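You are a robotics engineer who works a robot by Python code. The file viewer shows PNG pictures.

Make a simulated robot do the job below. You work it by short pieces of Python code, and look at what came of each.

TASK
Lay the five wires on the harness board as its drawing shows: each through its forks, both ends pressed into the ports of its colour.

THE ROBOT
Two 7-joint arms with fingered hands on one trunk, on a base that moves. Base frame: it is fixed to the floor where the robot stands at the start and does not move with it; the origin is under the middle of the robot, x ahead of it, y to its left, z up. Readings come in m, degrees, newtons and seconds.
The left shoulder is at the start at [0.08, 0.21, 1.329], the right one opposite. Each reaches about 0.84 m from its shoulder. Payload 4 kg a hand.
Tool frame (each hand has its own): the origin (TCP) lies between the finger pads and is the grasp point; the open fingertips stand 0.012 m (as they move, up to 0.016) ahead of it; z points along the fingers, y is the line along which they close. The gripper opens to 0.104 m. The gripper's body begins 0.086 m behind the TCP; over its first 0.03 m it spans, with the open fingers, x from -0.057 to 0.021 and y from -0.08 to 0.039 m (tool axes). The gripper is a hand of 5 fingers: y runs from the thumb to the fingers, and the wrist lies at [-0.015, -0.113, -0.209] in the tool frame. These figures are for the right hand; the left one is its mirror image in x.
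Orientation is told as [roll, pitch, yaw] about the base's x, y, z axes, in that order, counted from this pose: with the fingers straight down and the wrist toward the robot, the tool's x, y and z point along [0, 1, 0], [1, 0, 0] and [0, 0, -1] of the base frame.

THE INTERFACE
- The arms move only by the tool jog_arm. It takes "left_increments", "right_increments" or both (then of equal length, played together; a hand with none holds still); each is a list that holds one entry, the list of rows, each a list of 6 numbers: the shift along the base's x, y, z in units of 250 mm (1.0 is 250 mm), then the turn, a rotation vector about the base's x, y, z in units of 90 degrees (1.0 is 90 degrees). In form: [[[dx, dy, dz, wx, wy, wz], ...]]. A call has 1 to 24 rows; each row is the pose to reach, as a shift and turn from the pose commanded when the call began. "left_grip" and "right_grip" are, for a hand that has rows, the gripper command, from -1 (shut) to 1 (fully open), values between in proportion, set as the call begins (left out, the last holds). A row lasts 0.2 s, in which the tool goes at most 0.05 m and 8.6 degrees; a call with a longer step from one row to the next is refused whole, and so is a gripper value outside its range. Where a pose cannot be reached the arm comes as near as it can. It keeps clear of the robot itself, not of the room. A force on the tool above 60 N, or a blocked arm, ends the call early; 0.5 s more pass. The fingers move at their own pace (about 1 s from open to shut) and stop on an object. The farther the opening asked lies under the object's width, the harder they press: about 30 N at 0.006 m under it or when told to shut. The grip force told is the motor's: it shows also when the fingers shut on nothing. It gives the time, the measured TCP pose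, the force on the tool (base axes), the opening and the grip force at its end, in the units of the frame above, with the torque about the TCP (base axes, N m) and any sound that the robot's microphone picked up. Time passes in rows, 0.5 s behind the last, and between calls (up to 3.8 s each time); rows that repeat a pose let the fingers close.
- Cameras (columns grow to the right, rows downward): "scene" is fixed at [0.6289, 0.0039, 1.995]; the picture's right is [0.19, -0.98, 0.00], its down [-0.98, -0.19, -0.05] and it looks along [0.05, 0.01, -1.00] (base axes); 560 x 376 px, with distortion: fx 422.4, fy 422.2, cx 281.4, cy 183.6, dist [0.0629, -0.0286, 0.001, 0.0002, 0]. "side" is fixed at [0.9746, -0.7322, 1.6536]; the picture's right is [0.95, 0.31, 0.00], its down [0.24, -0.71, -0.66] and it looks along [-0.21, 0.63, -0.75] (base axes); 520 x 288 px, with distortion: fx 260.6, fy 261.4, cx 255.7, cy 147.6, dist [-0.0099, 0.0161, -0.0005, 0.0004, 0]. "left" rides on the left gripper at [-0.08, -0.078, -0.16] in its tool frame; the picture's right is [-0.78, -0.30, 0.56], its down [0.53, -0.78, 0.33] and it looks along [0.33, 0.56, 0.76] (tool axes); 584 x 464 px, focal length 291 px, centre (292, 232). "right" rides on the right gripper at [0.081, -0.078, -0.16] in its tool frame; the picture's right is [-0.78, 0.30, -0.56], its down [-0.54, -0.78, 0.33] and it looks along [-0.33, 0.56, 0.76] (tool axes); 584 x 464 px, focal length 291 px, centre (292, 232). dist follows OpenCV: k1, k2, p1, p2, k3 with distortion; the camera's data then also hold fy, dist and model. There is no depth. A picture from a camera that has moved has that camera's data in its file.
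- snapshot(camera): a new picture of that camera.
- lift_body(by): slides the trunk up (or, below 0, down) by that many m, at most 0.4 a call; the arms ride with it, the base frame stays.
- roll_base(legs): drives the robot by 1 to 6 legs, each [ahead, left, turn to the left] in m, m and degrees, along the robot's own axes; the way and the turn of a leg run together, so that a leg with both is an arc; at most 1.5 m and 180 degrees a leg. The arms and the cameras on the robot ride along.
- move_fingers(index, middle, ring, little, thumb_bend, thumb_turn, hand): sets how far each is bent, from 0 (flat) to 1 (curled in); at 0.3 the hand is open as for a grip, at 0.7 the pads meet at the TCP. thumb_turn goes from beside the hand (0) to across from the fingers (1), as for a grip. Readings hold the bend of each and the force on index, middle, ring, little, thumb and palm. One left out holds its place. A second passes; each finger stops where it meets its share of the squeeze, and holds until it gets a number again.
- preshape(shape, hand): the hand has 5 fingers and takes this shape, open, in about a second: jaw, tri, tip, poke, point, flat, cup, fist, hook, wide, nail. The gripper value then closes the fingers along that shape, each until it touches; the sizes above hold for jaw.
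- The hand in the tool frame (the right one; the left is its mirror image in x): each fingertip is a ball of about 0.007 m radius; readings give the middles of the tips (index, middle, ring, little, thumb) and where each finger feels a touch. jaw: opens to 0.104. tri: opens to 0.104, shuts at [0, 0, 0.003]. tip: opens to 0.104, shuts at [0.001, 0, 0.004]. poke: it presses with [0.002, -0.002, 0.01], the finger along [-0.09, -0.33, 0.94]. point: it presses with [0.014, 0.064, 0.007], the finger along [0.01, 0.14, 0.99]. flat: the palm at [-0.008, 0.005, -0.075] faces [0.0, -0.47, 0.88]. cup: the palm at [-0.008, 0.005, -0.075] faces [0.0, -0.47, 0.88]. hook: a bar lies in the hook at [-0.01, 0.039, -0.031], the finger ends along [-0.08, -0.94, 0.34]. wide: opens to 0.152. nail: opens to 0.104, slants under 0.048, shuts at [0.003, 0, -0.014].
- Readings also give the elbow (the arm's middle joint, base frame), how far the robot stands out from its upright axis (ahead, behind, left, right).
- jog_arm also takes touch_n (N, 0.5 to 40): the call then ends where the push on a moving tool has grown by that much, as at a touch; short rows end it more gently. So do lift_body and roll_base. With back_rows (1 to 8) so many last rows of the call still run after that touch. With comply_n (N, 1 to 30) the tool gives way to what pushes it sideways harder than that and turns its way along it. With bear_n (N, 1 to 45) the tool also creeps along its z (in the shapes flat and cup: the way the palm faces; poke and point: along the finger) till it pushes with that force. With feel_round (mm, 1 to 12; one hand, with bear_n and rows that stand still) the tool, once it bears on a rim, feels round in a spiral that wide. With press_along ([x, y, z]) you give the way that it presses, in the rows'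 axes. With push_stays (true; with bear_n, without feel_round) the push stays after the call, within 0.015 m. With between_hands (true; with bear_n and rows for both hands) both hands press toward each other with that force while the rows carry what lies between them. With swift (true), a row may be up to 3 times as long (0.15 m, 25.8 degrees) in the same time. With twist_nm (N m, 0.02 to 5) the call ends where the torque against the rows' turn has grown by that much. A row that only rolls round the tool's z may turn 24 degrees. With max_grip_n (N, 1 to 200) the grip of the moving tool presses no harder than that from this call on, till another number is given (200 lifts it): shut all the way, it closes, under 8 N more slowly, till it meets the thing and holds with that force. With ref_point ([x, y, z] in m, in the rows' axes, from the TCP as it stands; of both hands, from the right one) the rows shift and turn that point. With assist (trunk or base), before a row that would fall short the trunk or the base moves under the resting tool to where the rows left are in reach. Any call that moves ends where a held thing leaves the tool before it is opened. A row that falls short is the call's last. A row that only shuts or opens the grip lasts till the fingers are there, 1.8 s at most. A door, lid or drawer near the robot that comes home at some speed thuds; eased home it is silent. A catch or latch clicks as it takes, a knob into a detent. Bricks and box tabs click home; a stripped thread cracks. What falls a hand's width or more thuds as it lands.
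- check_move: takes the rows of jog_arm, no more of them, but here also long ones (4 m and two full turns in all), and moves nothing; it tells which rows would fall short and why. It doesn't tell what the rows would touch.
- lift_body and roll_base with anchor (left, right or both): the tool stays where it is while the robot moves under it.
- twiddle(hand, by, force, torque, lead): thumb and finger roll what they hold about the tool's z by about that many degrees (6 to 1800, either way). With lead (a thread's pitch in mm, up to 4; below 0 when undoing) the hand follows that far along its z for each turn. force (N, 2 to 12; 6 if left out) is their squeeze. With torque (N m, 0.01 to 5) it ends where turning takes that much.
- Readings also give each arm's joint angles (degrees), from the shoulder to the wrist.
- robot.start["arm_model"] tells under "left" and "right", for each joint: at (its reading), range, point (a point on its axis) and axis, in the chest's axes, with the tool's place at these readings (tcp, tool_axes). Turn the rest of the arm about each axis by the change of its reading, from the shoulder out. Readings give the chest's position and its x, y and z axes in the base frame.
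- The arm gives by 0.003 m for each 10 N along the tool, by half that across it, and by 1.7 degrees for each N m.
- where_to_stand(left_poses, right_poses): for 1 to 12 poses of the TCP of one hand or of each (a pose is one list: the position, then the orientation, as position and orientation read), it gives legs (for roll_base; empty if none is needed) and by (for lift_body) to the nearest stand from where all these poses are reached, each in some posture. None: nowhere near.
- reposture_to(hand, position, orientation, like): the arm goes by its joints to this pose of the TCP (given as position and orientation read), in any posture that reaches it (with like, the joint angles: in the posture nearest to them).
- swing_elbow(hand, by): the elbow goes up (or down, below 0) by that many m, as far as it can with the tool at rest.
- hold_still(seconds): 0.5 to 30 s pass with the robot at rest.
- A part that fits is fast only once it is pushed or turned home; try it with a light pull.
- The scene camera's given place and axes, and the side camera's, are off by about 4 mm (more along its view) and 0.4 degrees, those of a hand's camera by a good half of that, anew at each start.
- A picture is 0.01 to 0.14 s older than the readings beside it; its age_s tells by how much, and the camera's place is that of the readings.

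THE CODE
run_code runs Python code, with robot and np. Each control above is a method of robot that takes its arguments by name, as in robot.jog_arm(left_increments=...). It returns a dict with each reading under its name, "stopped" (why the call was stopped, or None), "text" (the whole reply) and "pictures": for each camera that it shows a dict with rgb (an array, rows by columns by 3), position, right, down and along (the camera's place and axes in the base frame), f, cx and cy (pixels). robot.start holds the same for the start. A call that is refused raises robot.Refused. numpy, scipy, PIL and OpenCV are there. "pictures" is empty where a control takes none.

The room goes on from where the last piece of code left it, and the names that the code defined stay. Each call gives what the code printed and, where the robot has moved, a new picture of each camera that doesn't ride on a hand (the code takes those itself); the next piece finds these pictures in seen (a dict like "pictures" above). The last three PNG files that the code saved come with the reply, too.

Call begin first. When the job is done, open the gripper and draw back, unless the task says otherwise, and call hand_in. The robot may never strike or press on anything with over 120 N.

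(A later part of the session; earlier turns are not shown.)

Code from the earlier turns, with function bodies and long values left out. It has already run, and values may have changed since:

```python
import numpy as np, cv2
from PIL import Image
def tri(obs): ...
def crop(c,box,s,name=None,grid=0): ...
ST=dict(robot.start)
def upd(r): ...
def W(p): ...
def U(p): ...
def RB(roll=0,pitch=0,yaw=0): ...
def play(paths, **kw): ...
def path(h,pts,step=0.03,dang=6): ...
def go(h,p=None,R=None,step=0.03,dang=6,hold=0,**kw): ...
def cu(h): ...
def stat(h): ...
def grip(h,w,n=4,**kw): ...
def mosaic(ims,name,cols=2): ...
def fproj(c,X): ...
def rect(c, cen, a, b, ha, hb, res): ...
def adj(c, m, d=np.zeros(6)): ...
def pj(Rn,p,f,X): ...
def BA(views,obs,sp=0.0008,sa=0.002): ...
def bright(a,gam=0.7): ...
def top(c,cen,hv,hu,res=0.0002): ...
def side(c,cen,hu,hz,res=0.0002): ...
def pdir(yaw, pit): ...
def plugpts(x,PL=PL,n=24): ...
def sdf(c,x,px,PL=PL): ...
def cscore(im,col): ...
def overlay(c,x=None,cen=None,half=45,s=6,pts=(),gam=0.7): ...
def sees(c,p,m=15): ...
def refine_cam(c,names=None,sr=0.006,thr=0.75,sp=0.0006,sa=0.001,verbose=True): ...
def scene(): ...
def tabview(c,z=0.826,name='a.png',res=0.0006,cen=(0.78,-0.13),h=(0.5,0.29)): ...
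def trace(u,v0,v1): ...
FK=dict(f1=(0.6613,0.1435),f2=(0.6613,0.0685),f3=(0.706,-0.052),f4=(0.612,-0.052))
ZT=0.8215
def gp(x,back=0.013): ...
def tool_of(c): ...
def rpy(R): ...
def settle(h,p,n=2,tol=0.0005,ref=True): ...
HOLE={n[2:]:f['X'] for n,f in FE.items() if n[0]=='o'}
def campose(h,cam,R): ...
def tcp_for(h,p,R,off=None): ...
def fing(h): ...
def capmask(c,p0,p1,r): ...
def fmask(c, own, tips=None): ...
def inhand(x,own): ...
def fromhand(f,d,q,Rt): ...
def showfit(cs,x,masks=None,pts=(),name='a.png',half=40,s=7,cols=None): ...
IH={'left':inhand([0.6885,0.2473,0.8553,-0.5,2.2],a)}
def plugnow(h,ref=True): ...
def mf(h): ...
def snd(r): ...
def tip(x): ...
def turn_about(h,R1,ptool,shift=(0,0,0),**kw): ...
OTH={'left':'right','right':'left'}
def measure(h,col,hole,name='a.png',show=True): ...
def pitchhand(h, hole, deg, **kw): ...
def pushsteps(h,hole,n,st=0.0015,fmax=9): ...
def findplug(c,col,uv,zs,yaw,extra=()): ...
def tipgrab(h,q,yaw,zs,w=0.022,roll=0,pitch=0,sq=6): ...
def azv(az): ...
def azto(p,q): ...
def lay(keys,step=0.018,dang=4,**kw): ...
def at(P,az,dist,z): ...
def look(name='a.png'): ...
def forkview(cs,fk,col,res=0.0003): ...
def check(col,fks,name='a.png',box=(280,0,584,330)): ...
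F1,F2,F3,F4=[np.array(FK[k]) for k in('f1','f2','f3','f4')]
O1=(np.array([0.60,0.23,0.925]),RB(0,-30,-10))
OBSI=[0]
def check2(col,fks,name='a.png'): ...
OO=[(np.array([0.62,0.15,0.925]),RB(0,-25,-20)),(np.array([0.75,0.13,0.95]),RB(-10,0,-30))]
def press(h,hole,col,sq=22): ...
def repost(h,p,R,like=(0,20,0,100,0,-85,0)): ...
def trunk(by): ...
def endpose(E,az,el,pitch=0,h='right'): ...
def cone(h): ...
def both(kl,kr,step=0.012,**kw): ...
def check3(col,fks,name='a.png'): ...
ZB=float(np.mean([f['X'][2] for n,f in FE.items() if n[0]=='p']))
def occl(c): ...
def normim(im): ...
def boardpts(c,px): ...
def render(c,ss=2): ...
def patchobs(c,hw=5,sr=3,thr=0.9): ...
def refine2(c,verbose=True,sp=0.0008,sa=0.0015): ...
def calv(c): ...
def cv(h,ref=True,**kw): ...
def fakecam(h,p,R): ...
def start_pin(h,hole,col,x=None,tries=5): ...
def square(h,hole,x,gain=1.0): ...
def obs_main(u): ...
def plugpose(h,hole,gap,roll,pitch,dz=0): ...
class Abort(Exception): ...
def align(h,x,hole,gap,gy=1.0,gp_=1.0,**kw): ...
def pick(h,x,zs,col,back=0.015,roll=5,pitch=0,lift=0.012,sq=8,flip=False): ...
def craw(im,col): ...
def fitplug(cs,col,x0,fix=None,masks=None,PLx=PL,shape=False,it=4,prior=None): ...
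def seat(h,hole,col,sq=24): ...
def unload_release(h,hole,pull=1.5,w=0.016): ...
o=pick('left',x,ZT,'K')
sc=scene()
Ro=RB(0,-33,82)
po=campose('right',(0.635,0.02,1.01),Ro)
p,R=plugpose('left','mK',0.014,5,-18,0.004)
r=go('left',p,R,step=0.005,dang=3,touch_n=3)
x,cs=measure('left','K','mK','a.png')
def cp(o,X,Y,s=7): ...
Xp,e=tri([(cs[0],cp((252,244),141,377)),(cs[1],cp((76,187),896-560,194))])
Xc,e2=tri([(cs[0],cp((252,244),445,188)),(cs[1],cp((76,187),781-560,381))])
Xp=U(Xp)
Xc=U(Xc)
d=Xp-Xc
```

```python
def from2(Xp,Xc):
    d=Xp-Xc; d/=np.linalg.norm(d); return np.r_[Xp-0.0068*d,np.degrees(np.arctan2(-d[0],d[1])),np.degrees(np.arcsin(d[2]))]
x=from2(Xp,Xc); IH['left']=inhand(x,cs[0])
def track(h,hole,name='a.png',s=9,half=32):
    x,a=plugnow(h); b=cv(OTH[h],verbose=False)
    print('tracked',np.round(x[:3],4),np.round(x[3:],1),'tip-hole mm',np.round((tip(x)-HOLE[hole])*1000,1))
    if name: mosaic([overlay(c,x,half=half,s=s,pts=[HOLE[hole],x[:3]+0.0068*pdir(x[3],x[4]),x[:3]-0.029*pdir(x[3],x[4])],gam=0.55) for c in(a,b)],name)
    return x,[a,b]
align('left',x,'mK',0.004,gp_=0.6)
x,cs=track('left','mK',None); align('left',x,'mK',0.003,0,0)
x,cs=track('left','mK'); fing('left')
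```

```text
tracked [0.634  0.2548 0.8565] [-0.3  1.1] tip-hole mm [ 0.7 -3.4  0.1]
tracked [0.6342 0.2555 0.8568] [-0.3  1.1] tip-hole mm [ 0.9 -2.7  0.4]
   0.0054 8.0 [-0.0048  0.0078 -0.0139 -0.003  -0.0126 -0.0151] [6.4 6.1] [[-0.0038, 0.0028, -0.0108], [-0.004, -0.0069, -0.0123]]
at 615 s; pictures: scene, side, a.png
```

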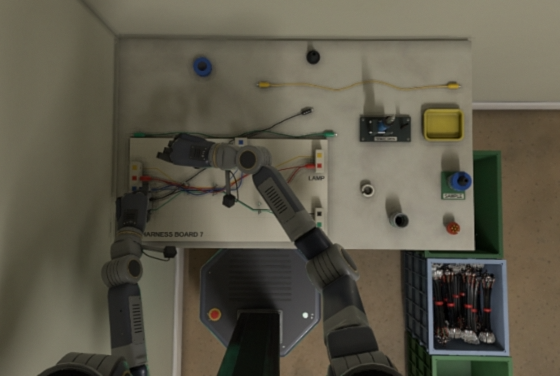

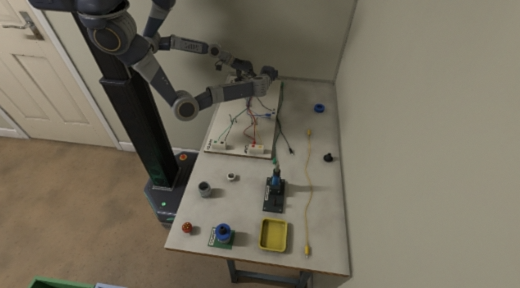

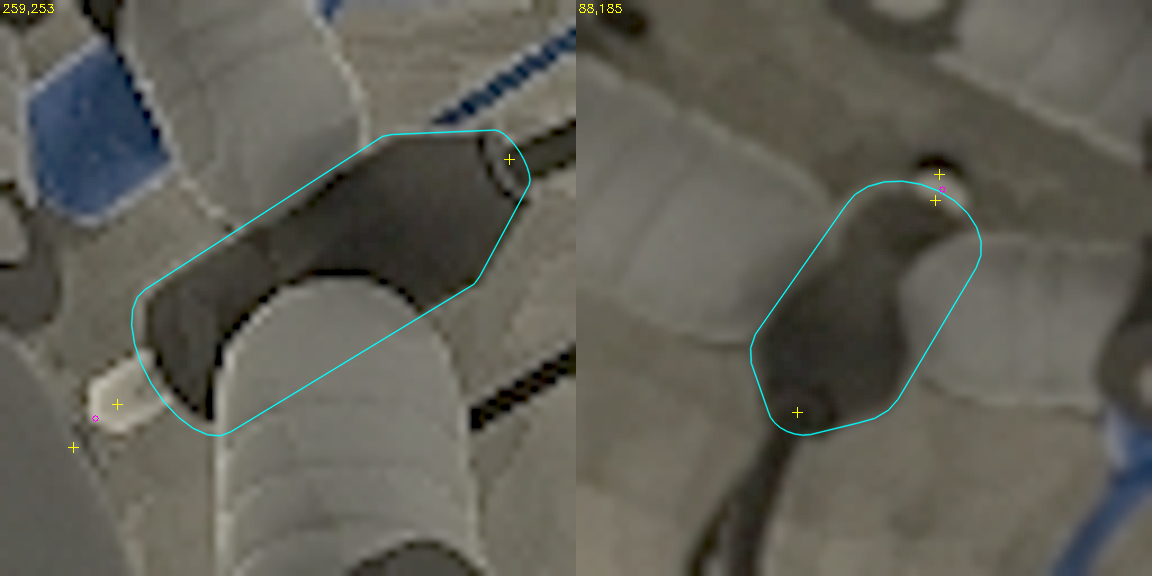

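```python
go('left',cu('left')+[-0.0009,0.0015,-0.0007],hold=2)
x,cs=track('left','mK',None)
r=pushsteps('left','mK',5,st=0.002,fmax=2.8)
x,cs=track('left','mK'); x2,cs=measure('left','K','mK','b.png') if False else (None,cs)
```

```text
tracked [0.6329 0.2572 0.8572] [-0.3  1.1] tip-hole mm [-0.4 -1.   0.8]
cmd [0.6362 0.2494 0.847 ] face-hole mm [-0.5 -8.6  0.8] F [ 0.2 -0.   0.5] [7.0, 0.0, 0.1, 0.0, 6.8, 0.0] []
cmd [0.6362 0.2514 0.847 ] face-hole mm [-1.1 -7.6  0.2] F [ 1.3 -2.3 -0.2] [7.6, 0.1, 0.1, 0.0, 6.4, 0.0] []
cmd [0.6362 0.2534 0.847 ] face-hole mm [-0.9 -5.3  0.2] F [ 1.3 -3.8 -0.9] [7.7, 0.1, 0.1, 0.0, 5.3, 0.1] []
tracked [0.6325 0.2619 0.8568] [-0.3  1.2] tip-hole mm [-0.9  3.7  0.4]
at 618 s; pictures: scene, side, a.png
```

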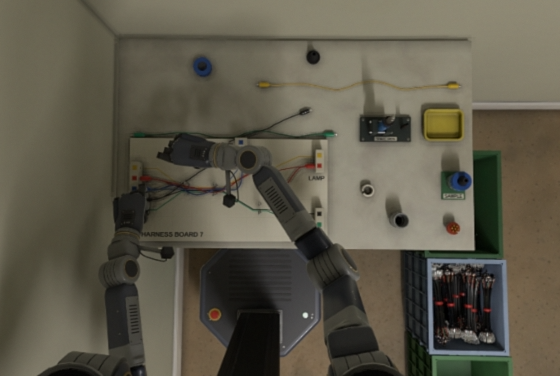

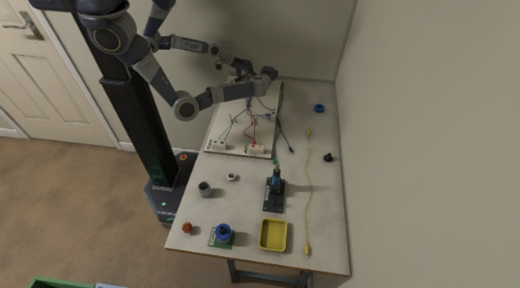

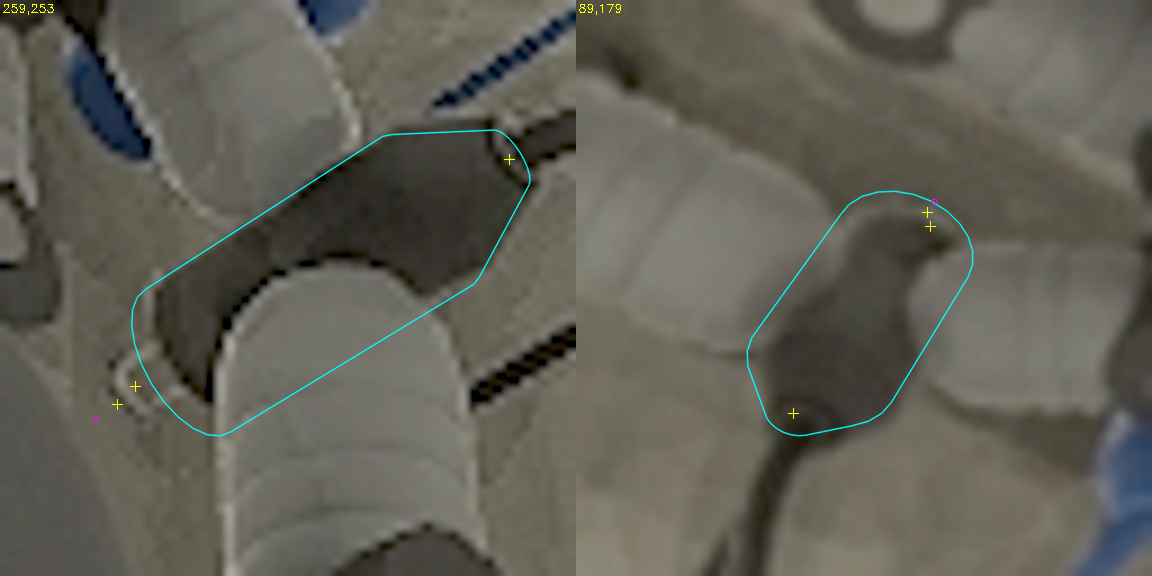

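```python
go('left',cu('left')+[0.0007,0,0],hold=0)
r=grip('left',0,n=3,max_grip_n=26); fing('left')
r=pushsteps('left','mK',6,st=0.003,fmax=14); fing('left')
x,cs=track('left','mK')
```

```text
0.0039 25.8 [-0.0046  0.0088 -0.0134 -0.0036 -0.0111 -0.0148] [22.4 20.8] [[-0.0011, 0.0045, -0.01], [-0.0022, -0.0055, -0.0091]]
cmd [0.6369 0.2564 0.847 ] face-hole mm [-0.8 -4.2  0.6] F [ 1.9 -5.3 -1.9] [23.2, 0.0, 0.0, 0.0, 20.8, 0.0] []
cmd [0.6369 0.2594 0.847 ] face-hole mm [-0.2 -2.8  0.6] F [ 2.4 -8.  -1.6] [23.5, 0.1, 0.0, 0.0, 20.9, 0.1] []
cmd [0.6369 0.2624 0.847 ] face-hole mm [-0.  -1.4  0.9] F [  3.  -11.2  -1.8] [24.4, 0.1, 0.0, 0.1, 20.9, 0.0] []
cmd [0.6369 0.2654 0.847 ] face-hole mm [-0.2  2.7  0.2] F [ 1.8 -9.5 -1.1] [24.4, 0.1, 0.0, 0.0, 22.3, 0.0] ['heard: snap']
   0.003 25.9 [-0.0043  0.008  -0.0131 -0.0054 -0.0112 -0.0151] [24.4 22.3] [[-0.0005, 0.004, -0.0087], [-0.0035, -0.0055, -0.0091]]
tracked [0.6332 0.2699 0.8568] [-0.5  0.9] tip-hole mm [-0.1 11.7  0.4]
at 622 s; pictures: scene, side, a.png
```

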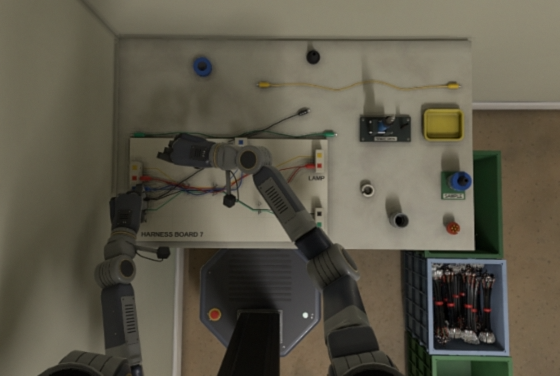

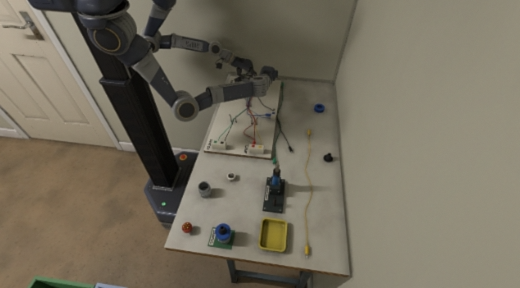

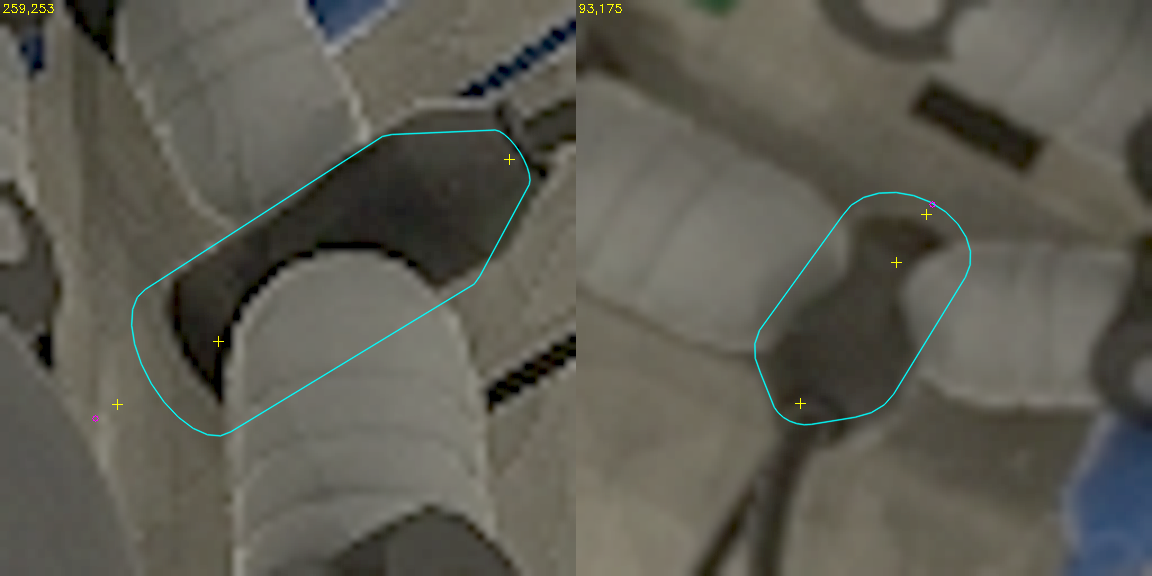

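```python
unload_release('left','mK')
go('left',(0.61,0.22,0.93),RB(0,-22,0),step=0.015)
go('right',(0.78,0.0,0.98),RB(0,-15,45)); go('right',(0.865,-0.165,0.90),RB(-5,0,20),hold=1); stat('right')
go('left',*O1,step=0.02); stat('left')
b=cv('right'); sc=scene()
x=findplug(b,'K',fproj(b,W([0.886,-0.192,0.827])),ZT,200)
mosaic([overlay(b,x,half=58,s=4),bright(b['rgb'])],'a.png')
```

```text
back [ 0.5 -4.6 -0.9] []
 back [ 0.2  1.2 -0.6] []
 back [-1.3  1.7 -1. ] []
   0.0183 0.0 [-0.0024  0.0161 -0.0138 -0.0027 -0.018  -0.0147] [0.  0.1] [[-0.0013, 0.004, -0.0097], [-0.0014, -0.0073, -0.0099]]
[-0.3 -0.4  0. ] []
right uvz [ 0.8653 -0.1669  0.8997] cmd [ 0.865 -0.165  0.9  ] rpy [-4.8  0.  19.8] F [ 0.1 -0.9 -0.8] open 0.0204 gf 0.0 elbow [ 0.47  -0.275  1.055] J [10.4, 31.2, -25.3, 68.2, 13.2, -59.4, -8.4]
STOPPED: stopped in row 3 (left hand): the arm was blocked (forearm on something outside); the commanded pose is now the measured one
left uvz [0.6051 0.2177 0.9289] cmd [0.6051 0.2177 0.9289] rpy [ -0.6 -28.3  -6.6] F [-0.3  0.2  0.3] open 0.0177 gf 0.1 elbow [0.118 0.278 1.137] J [-26.7, -48.9, 25.1, 116.4, 51.2, -7.2, -32.4]
refine2 right 26 0 med px 0.04 shift mm [0.1 1.2 0.5] deg [ 0.02 -0.   -0.05]
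K [  0.8704  -0.2013   0.8272 106.2591  -0.0015]
at 636 s; hardest press of base, trunk or arm so far: 41 N; pictures: scene, side, a.png
```

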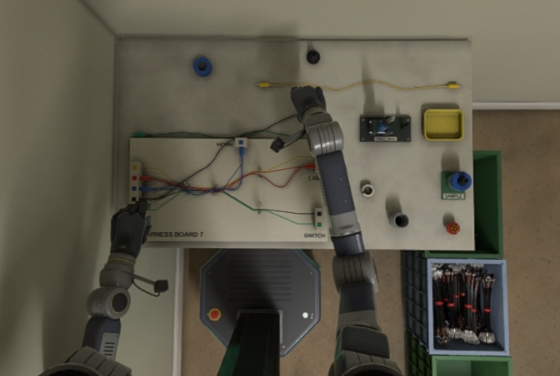

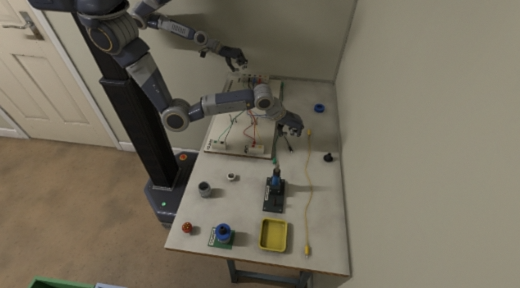

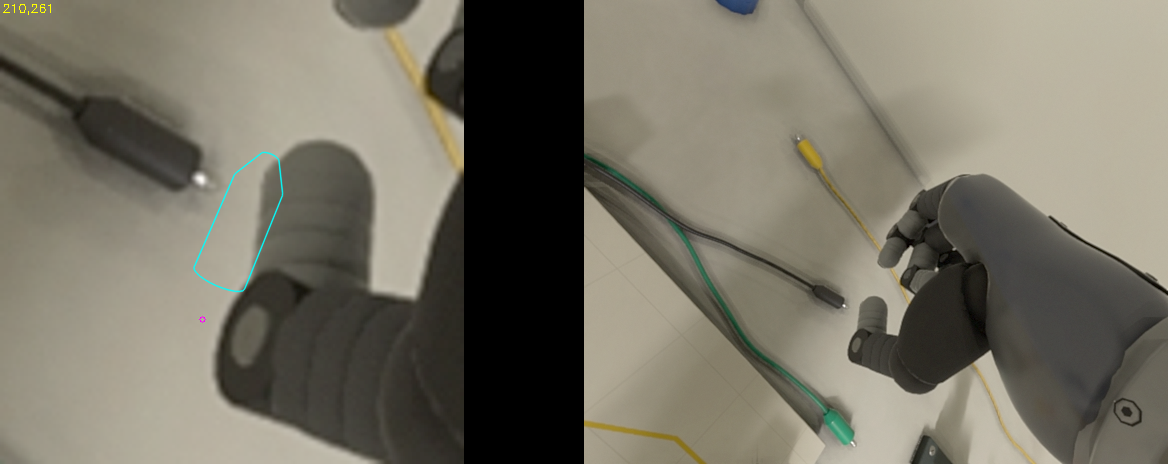

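```python
def goL(p,R,step=0.015,lim=0.235,**kw):
    # left-arm move in short pieces, watching the elbow's distance from the wall
    pa=path('left',[(p,R)],step,4); e0=U(ST['left_elbow'])[1]
    for i in range(0,len(pa),3):
        r=play({'left':pa[i:i+3]},**kw); e=U(ST['left_elbow'])[1]
        if r['stopped'] or (e>lim and e>e0+0.003): stat('left'); raise Abort('left elbow near the wall / stopped')
        e0=e
    return r
goL((0.64,0.19,0.935),RB(0,-20,0),step=0.008); stat('left')
r=upd(robot.swing_elbow(hand='left',by=-0.03)); stat('left')
Image.fromarray(bright(crop(b,(0,130,180,300),7))).save('a.png')
```

```text
left uvz [0.6393 0.1891 0.9329] cmd [0.64  0.19  0.935] rpy [ -0.2 -20.   -0. ] F [-0.4 -0.2 -0.8] open 0.0177 gf 0.0 elbow [0.164 0.154 1.072] J [7.6, -31.3, 2.2, 120.8, 15.9, -33.7, -17.4]
left uvz [0.6392 0.1889 0.9333] cmd [0.64  0.19  0.935] rpy [ -0.2 -20.   -0.2] F [-0.1  0.1  0.5] open 0.0177 gf 0.0 elbow [0.164 0.16  1.073] J [7.4, -31.3, 2.3, 120.9, 16.0, -33.7, -17.5]
at 639 s; hardest press of base, trunk or arm so far: 41 N; pictures: scene, side, a.png
```

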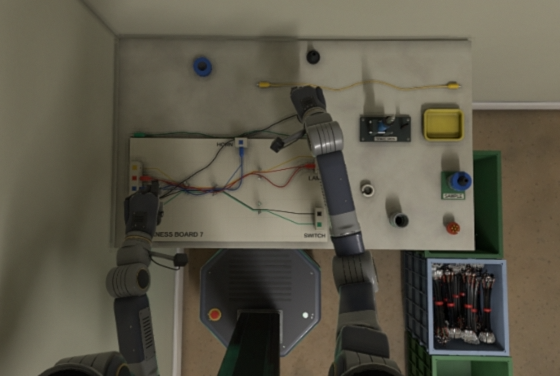

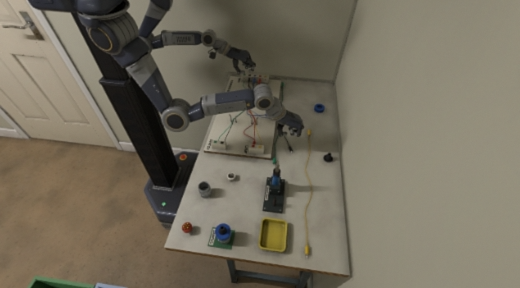

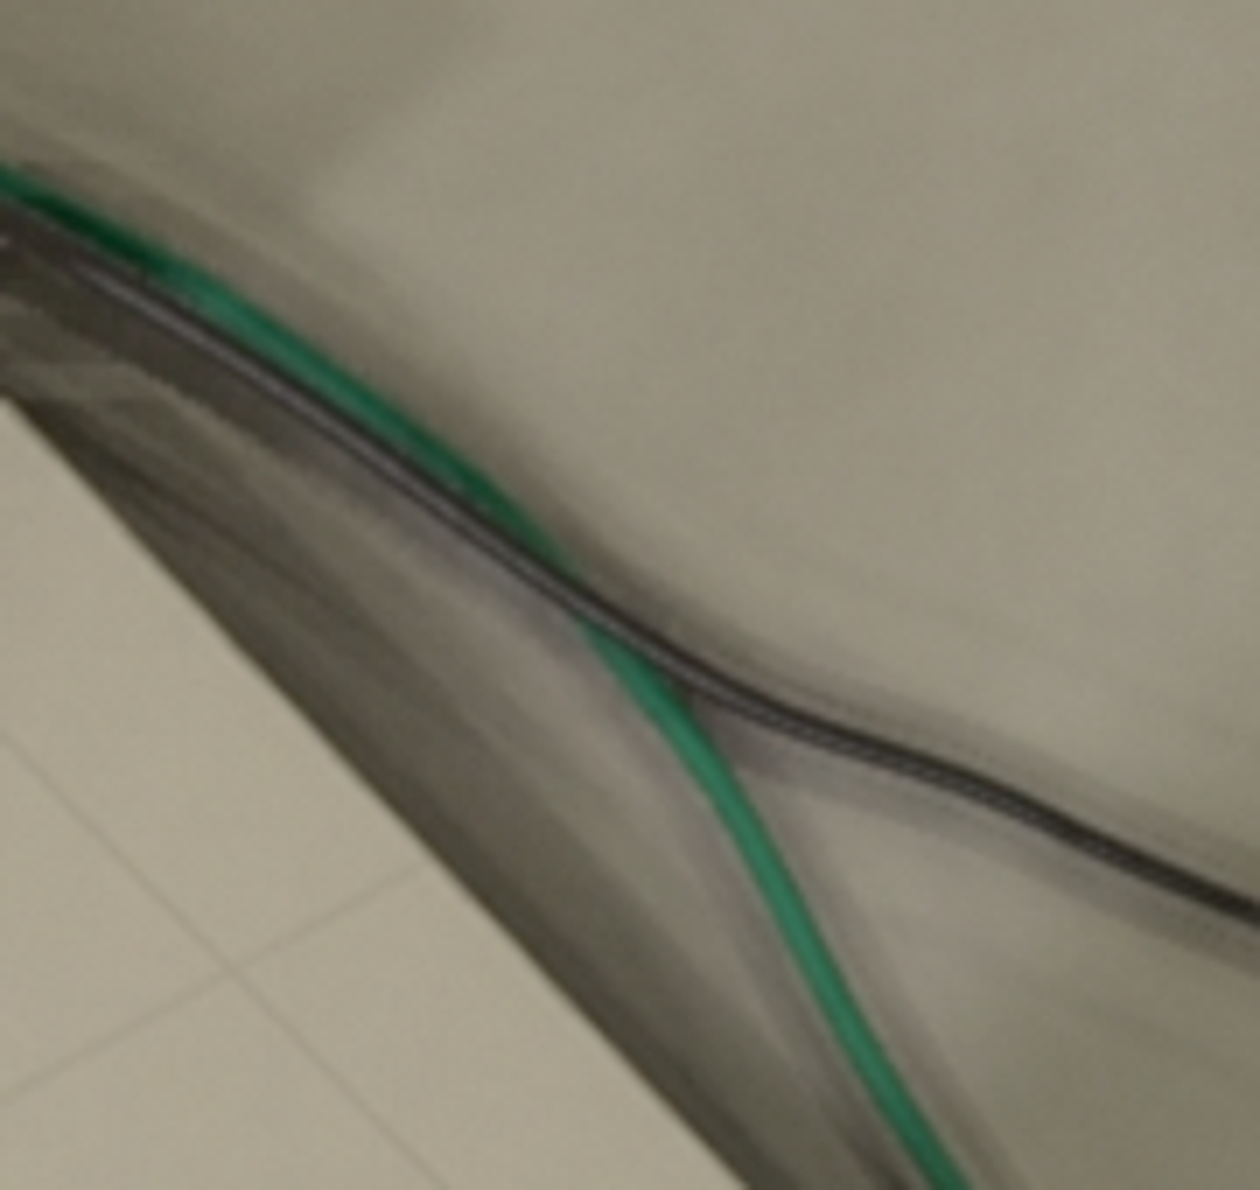

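```python
O1=(np.array([0.668,0.222,0.94]),RB(3,-20,-8)); goL(*O1); stat('left')
x=findplug(b,'K',(255,303),ZT,200)
o=pick('right',x,ZT,'K'); mosaic(o,'a.png')
```

```text
left uvz [0.6685 0.2226 0.9405] cmd [0.668 0.222 0.94 ] rpy [  2.8 -20.1  -7.7] F [-0.2  0.8 -0.5] open 0.0177 gf 0.0 elbow [0.203 0.18  1.052] J [-1.1, -22.3, 18.2, 116.9, 32.3, -42.9, -33.6]
K [  0.8802  -0.1786   0.8272 203.0137   0.0042]
 settle right err mm [-1.8 -1.1  0.2] [-4.8  0.2 23. ]
 settle right err mm [-0.9  0.1  1.6] [-4.9  0.1 22.8]
 plug [  0.8803  -0.1787   0.8272 205.106    0.0024] offset mm [-1.2  0.8  0. ]
 plug [  0.8799  -0.1783   0.8272 204.9064  -0.0043] offset mm [0.7 0.4 0. ]
STOPPED: stopped in row 6 (right hand): the force on the tool changed by as much as was asked; the commanded pose now lies on the row's line, as far along as the tool got
 tips over surface [ 0.8727 -0.1645  0.0068]
   0.0077 5.1 [ 0.0035  0.0084 -0.0139  0.0029 -0.0124 -0.0161] [7.  4.7] [[0.0043, 0.0069, -0.0125], [0.0035, -0.0064, -0.0154]]
   0.0075 4.6 [ 0.0039  0.0101 -0.0138  0.0033 -0.0124 -0.0147] [3.8 3.8] [[0.003, 0.0046, -0.0142], [0.0032, -0.007, -0.0152]]
   0.0067 7.6 [ 0.0033  0.0093 -0.0136  0.0028 -0.0116 -0.0156] [6.6 6.4] [[0.0041, 0.0048, -0.014], [0.0022, -0.0078, -0.0147]]
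right uvz [ 0.874  -0.1695  0.8257] cmd [ 0.8741 -0.1685  0.8253] rpy [-4.8  0.  22.8] F [ 0.4 -0.6  0.4] open 0.0067 gf 7.6 elbow [ 0.475 -0.27   1.057] J [9.4, 31.6, -25.1, 53.4, 17.7, -45.5, -15.9]
at 652 s; hardest press of base, trunk or arm so far: 41 N; pictures: scene, side, a.png
```

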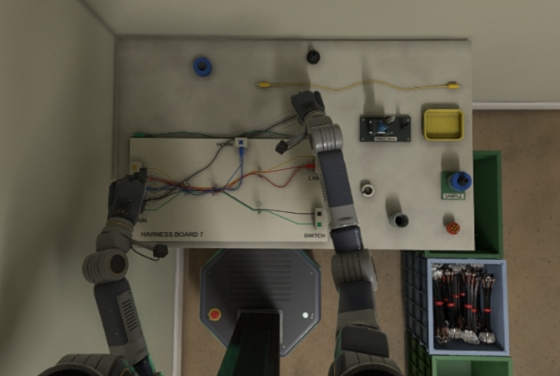

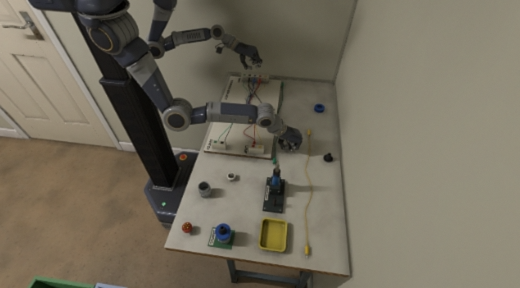

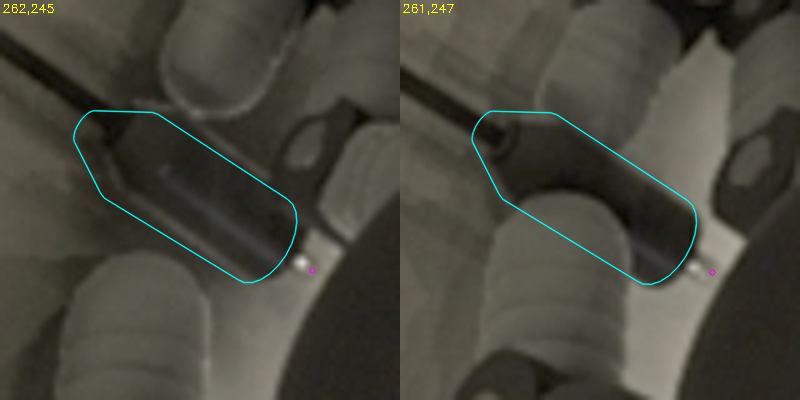

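```python
def endpose(E,az,el,pitch=0,h='right'):
    R=RB(-5-el if h=='right' else 5+el,pitch,az); f,d=IH[h]; return np.array(E)-U(R@(f-0.0285*d)),R
A=HOLE['mK']-[0,0.029,0]; az1=azto(A,F1); print(az1,cone('right'))
r=lay([(at(A,31,0.445,0.90),26,5),(at(A,30,0.425,0.98),27,12),(at(A,28,0.39,1.07),26,20),(at(A,24,0.335,1.16),22,25),(at(A,az1+1,0.335,1.16),17,22)],step=0.016,dang=5); stat('right'); fing('right')
assert not r['stopped']
r=lay([(at(A,az1+1,0.30,1.15),17,22)],step=0.007); r=upd(robot.hold_still(seconds=0.5))
def cscore2(im,col):
    if col!='K': return cscore(im,col)
    f=im.astype(float); L=f.max(2); bg=np.percentile(L,60); return np.clip((0.6-L/bg)/0.25,0,1)
def forkview(cs,fk,col,res=0.0003):
    u,v=FK[fk]; a=None
    for i,c in enumerate(cs):
        o,_,_,uv=rect(c,(u,v,0.88),(1,0,0),(0,0,-1),0.05,0.05,res)
        if a is None: a=np.zeros(o.shape,np.uint8)
        a[...,i]=(cscore2(o,col)*255*(o.sum(2)>0)).astype(np.uint8)
    T=lambda du,z:(int((du+0.05)/res),int((0.93-z)/res))
    for s in(-1,1): cv2.polylines(a,[np.array([T(s*0.011,ZB),T(s*0.011,0.872),T(s*0.017,0.885)])],False,(255,255,255),2)
    cv2.line(a,T(-0.05,ZB),T(0.05,ZB),(255,255,255),1); return a
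check('K',['f1','f2'],box=(280,60,584,390))
```

```text
16.422376821858737 [ 0.8653 -0.1528  0.8385]
right uvz [ 0.7422 -0.1042  1.1543] cmd [ 0.7419 -0.1015  1.1545] rpy [-27.   -0.1  17.2] F [ 0.1 -0.2 -0.3] open 0.0064 gf 7.9 elbow [ 0.518 -0.182  1.089] J [-18.7, 43.5, -18.4, 106.3, -22.1, -115.2, -6.0]
   0.0064 7.9 [ 0.0033  0.0093 -0.0136  0.0037 -0.0115 -0.015 ] [7.6 7.5] [[0.004, 0.0048, -0.0147], [0.0024, -0.0065, -0.0153]]
at 661 s; hardest press of base, trunk or arm so far: 41 N; pictures: scene, side, a.png
```

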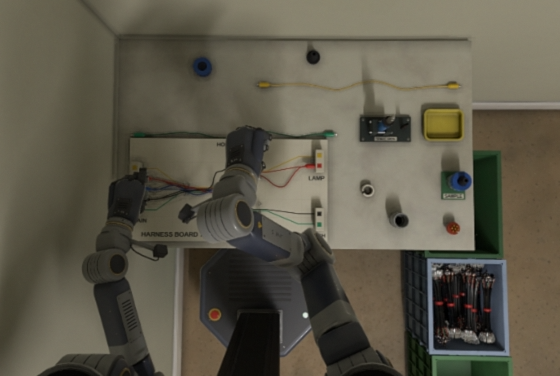

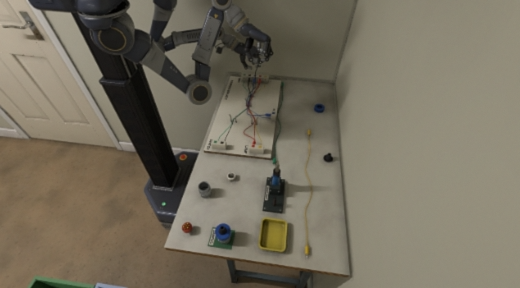

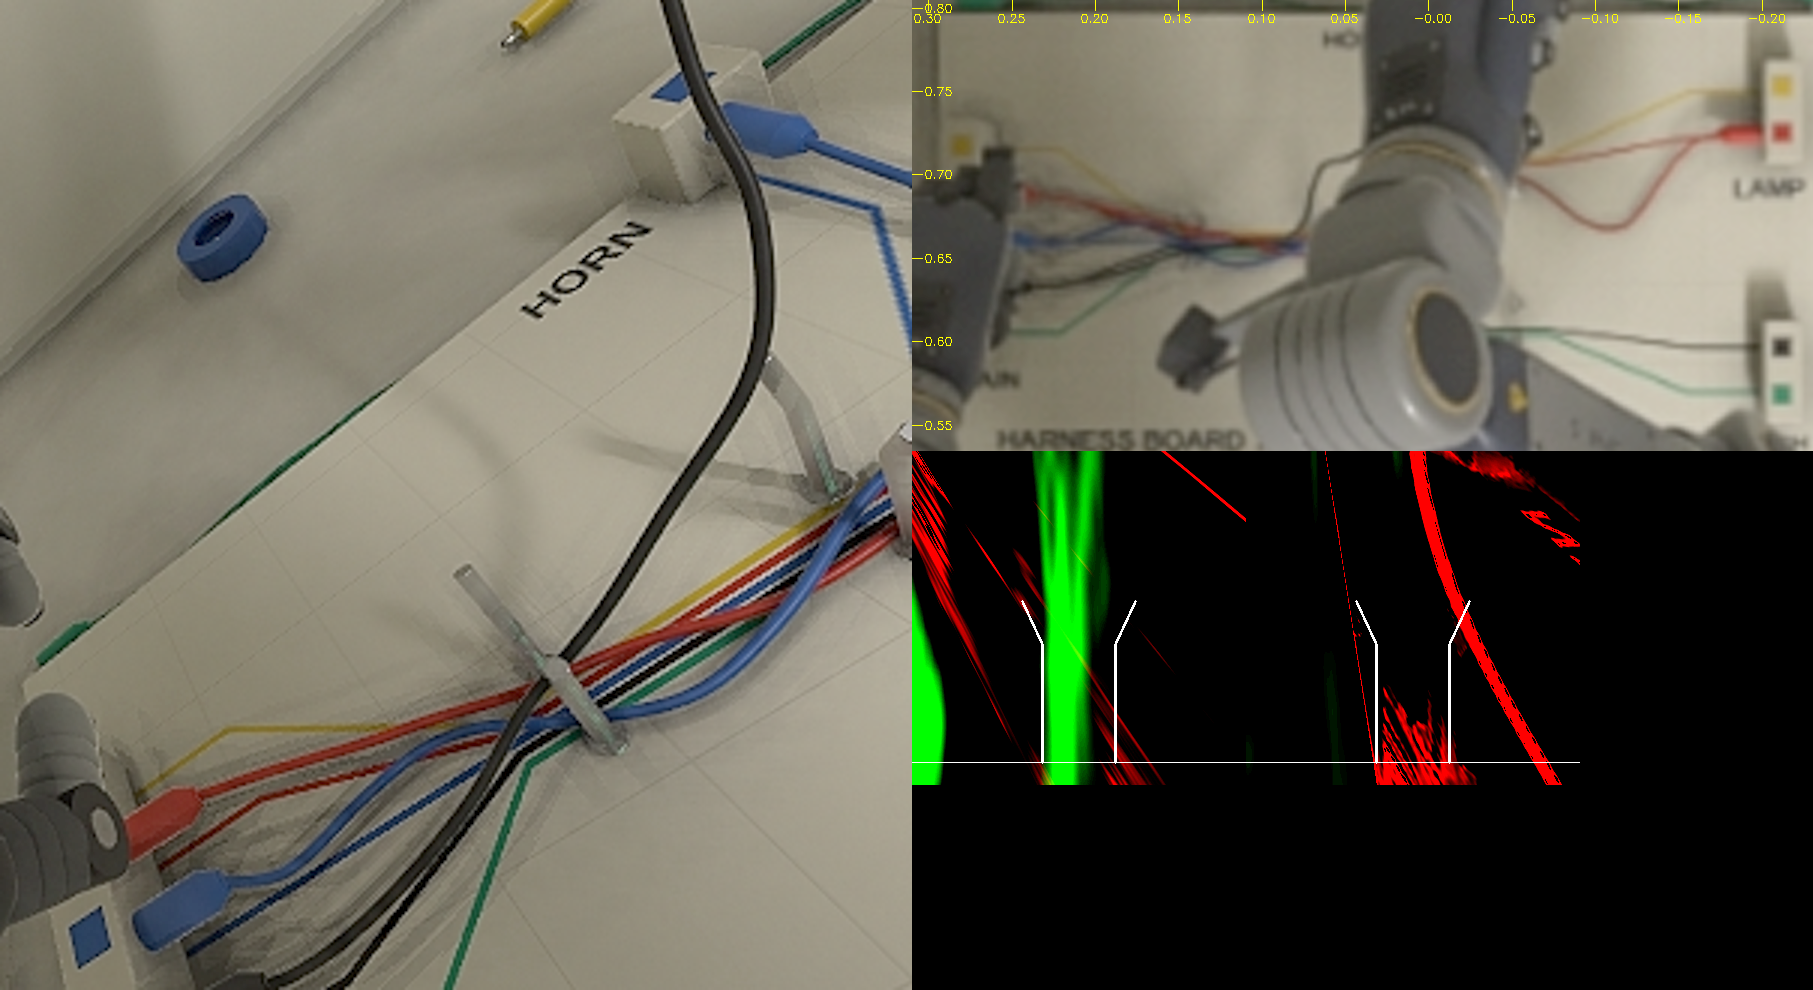

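```python
def check2(col,fks,name='a.png'):
    i=OBSI[0]; a=cv('left',False); goL(*OO[1-i],step=0.02); b=cv('left',False); OBSI[0]=1-i
    if i==1: a,b=b,a
    sc=scene()
    t=tabview(sc,z=0.86,name=None,cen=(0.67,0.04),h=(0.27,0.135),res=0.0008)
    l=np.hstack([bright(crop(k,(270,20,584,420),2)) for k in(a,b)])
    f=np.hstack([forkview([a,b],k,col,0.00035) for k in fks])
    Hh=max(l.shape[0],t.shape[0]+f.shape[0]); Mo=np.zeros((Hh,l.shape[1]+max(t.shape[1],f.shape[1]),3),np.uint8)
    Mo[:l.shape[0],:l.shape[1]]=l; Mo[:t.shape[0],l.shape[1]:l.shape[1]+t.shape[1]]=t; Mo[t.shape[0]:t.shape[0]+f.shape[0],l.shape[1]:l.shape[1]+f.shape[1]]=f
    Image.fromarray(Mo).save(name); return a,b
r=lay([(at(F1,8,0.205,1.14),8,20),(at(F1,4,0.24,1.095),4,15)],step=0.007); fing('right')
OO=[(np.array([0.668,0.20,0.94]),RB(0,-20,-18)),(np.array([0.745,0.17,0.95]),RB(-8,0,-30))]
goL(*OO[0]); OBSI[0]=0
a,b=check2('K',['f2','f4']); stat('left')
```

```text
0.0061 8.1 [ 0.0033  0.0093 -0.0136  0.0029 -0.011  -0.0152] [7.2 7.1] [[0.0026, 0.0042, -0.0145], [0.0026, -0.0067, -0.0152]]
code90:10: RuntimeWarning: invalid value encountered in divide
  f=im.astype(float); L=f.max(2); bg=np.percentile(L,60); return np.clip((0.6-L/bg)/0.25,0,1)
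code90:16: RuntimeWarning: invalid value encountered in cast
  a[...,i]=(cscore2(o,col)*255*(o.sum(2)>0)).astype(np.uint8)
code90:10: RuntimeWarning: divide by zero encountered in divide
  f=im.astype(float); L=f.max(2); bg=np.percentile(L,60); return np.clip((0.6-L/bg)/0.25,0,1)
left uvz [0.7446 0.1715 0.951 ] cmd [0.745 0.17  0.95 ] rpy [ -8.1   0.3 -29.8] F [-0.7  0.   0. ] open 0.0177 gf 0.0 elbow [0.413 0.166 1.03 ] J [-5.7, 19.0, 25.3, 94.0, 24.0, -90.9, -42.1]
at 668 s; hardest press of base, trunk or arm so far: 41 N; pictures: scene, side, a.png
```

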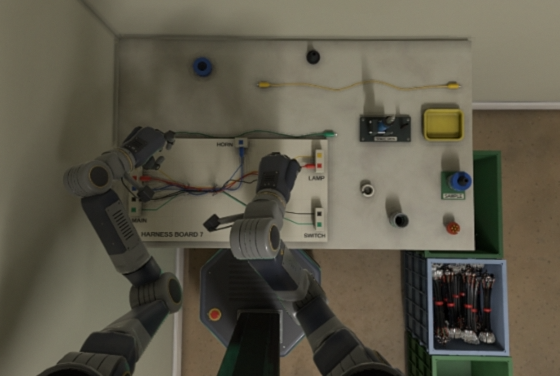

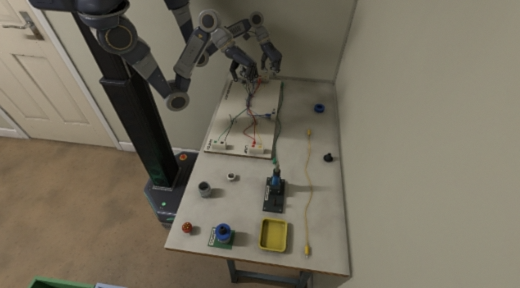

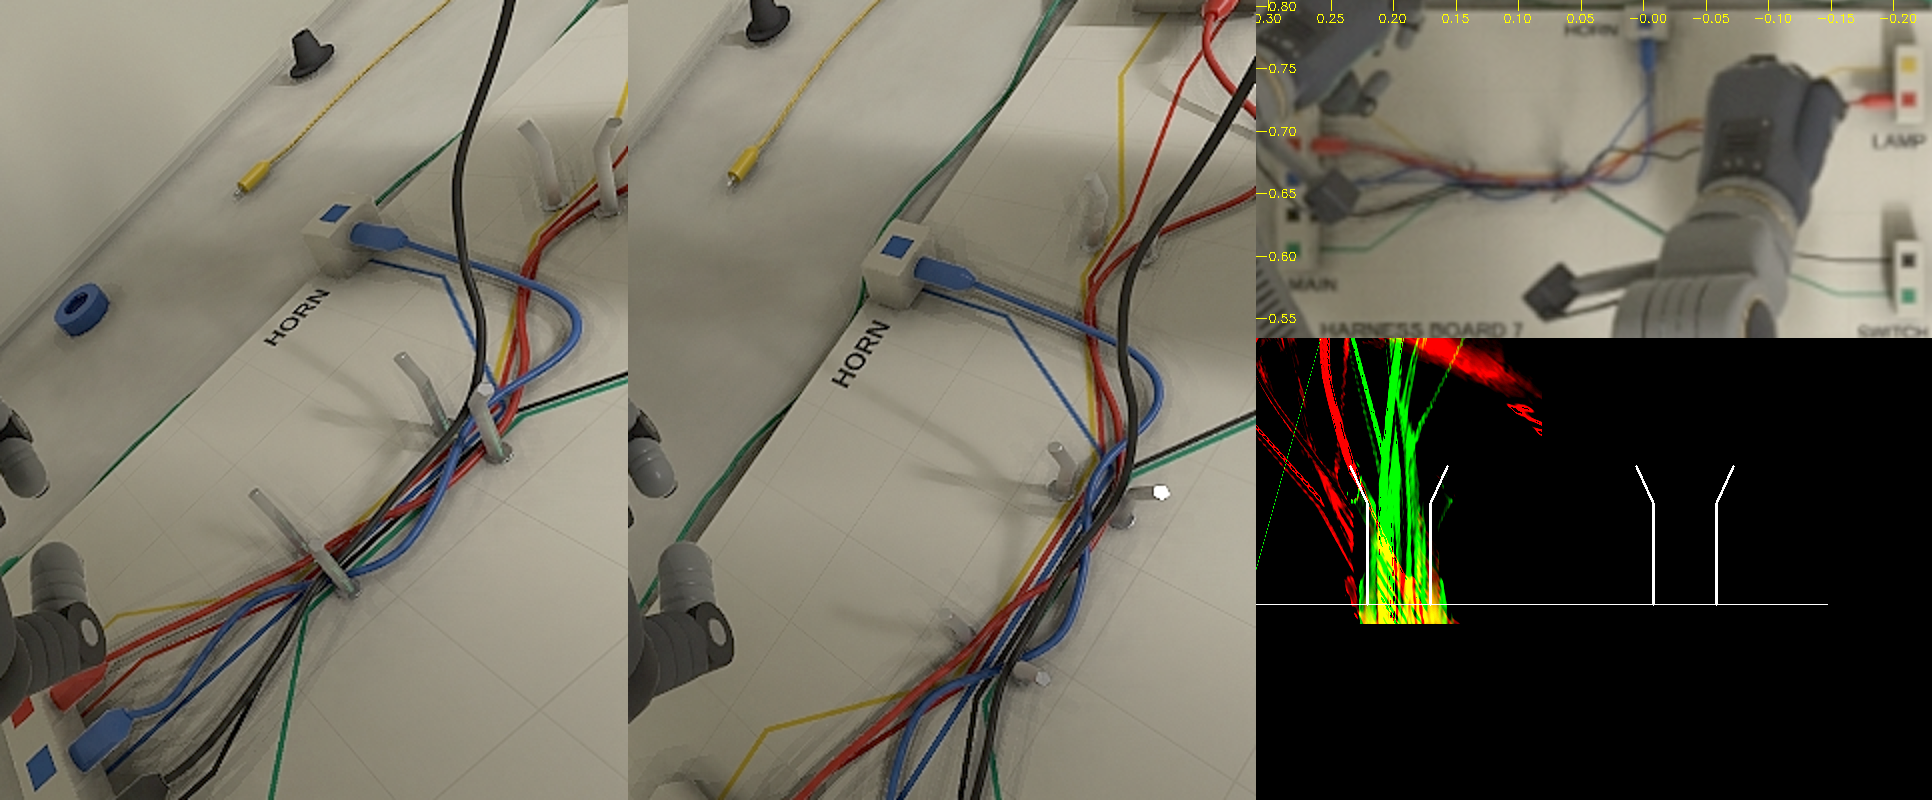

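```python
import warnings; warnings.filterwarnings('ignore')
r=lay([(at(F2,-8,0.175,1.075),-6,15),(at(F2,-26,0.19,1.04),-18,10)],step=0.009); fing('right'); stat('right')
OO=[(np.array([0.655,0.10,0.935]),RB(0,-15,-32)),(np.array([0.70,0.06,0.95]),RB(-10,0,-48))]
goL(*OO[1]); OBSI[0]=1
a,b=check2('K',['f2','f4']); stat('left')
```

```text
0.0065 7.9 [ 0.0033  0.0093 -0.0136  0.002  -0.0114 -0.0154] [7.3 7.2] [[0.0036, 0.0048, -0.0144], [0.0026, -0.007, -0.0149]]
right uvz [ 0.5722 -0.1235  1.029 ] cmd [ 0.5737 -0.1219  1.0302] rpy [-15.3   0.1 -17.8] F [ 0.2 -0.6 -0.4] open 0.0065 gf 7.9 elbow [ 0.316 -0.194  1.025] J [-92.9, 11.6, 43.0, 123.0, -54.6, -115.3, 31.0]
left uvz [0.6561 0.1008 0.9355] cmd [0.655 0.1   0.935] rpy [ -0.4 -15.5 -31.6] F [-0.2  0.  -0.5] open 0.0177 gf 0.0 elbow [0.226 0.208 1.038] J [-18.3, -17.4, 19.0, 116.0, 35.5, -55.2, -37.8]
at 678 s; hardest press of base, trunk or arm so far: 41 N; pictures: scene, side, a.png
```

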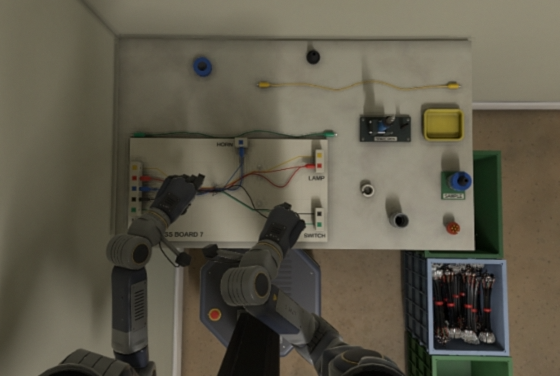

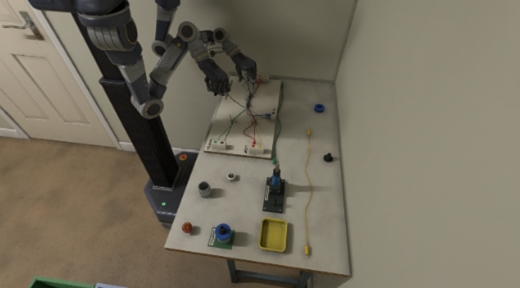

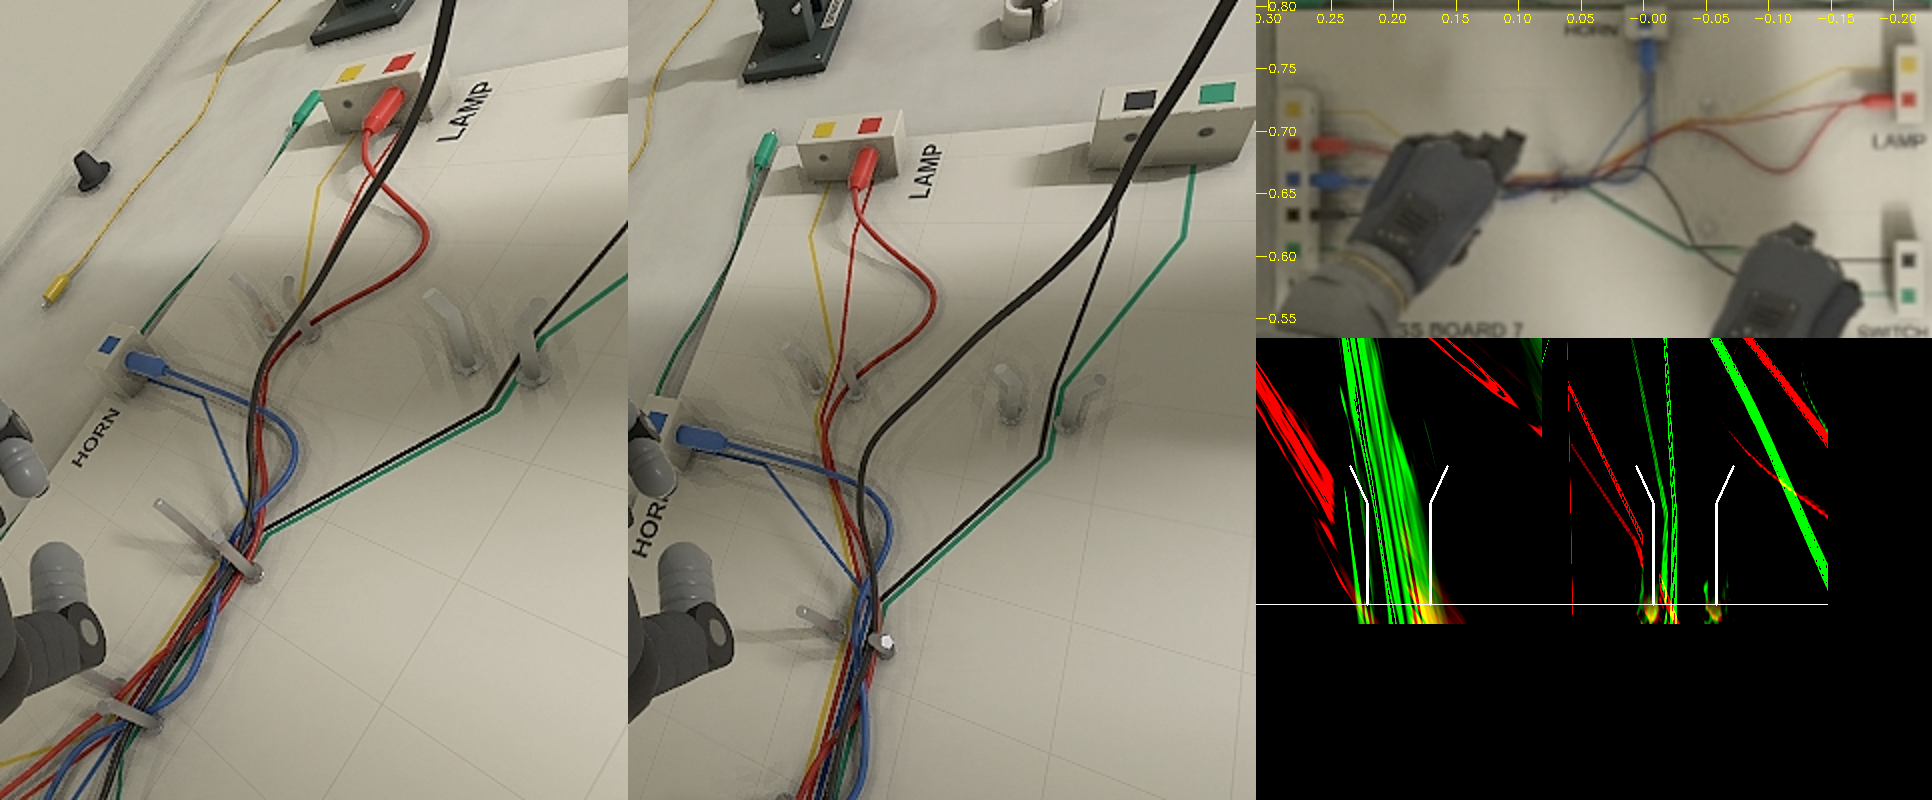

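```python
r=lay([(at(F2,-26,0.235,0.995),-18,8),(at(F2,-25,0.258,0.955),-16,5)],step=0.007,touch_n=3); fing('right'); stat('right')
a,b=check2('K',['f2','f4'])
```

```text
off target right [0.0155 0.0401 0.0637] ['right hand out of reach, approached as far as the arm can: row 6 (row 6: joint 1, 6 at its end (1 is at the shoulder); short by 0.007 m and 0.0 degrees)']
   0.0065 8.3 [ 0.0033  0.0093 -0.0136  0.002  -0.0114 -0.0154] [7.3 7.3] [[0.0037, 0.0047, -0.0142], [0.0035, -0.0079, -0.0145]]
right uvz [ 0.5644 -0.144   1.0072] cmd [ 0.5489 -0.1842  0.9435] rpy [-13.7   0.3 -17.8] F [0.4 0.5 0.5] open 0.0065 gf 8.3 elbow [ 0.319 -0.252  1.019] J [-94.5, 0.7, 43.8, 126.1, -44.5, -115.3, 39.8]
at 683 s; hardest press of base, trunk or arm so far: 41 N; pictures: scene, side, a.png
```

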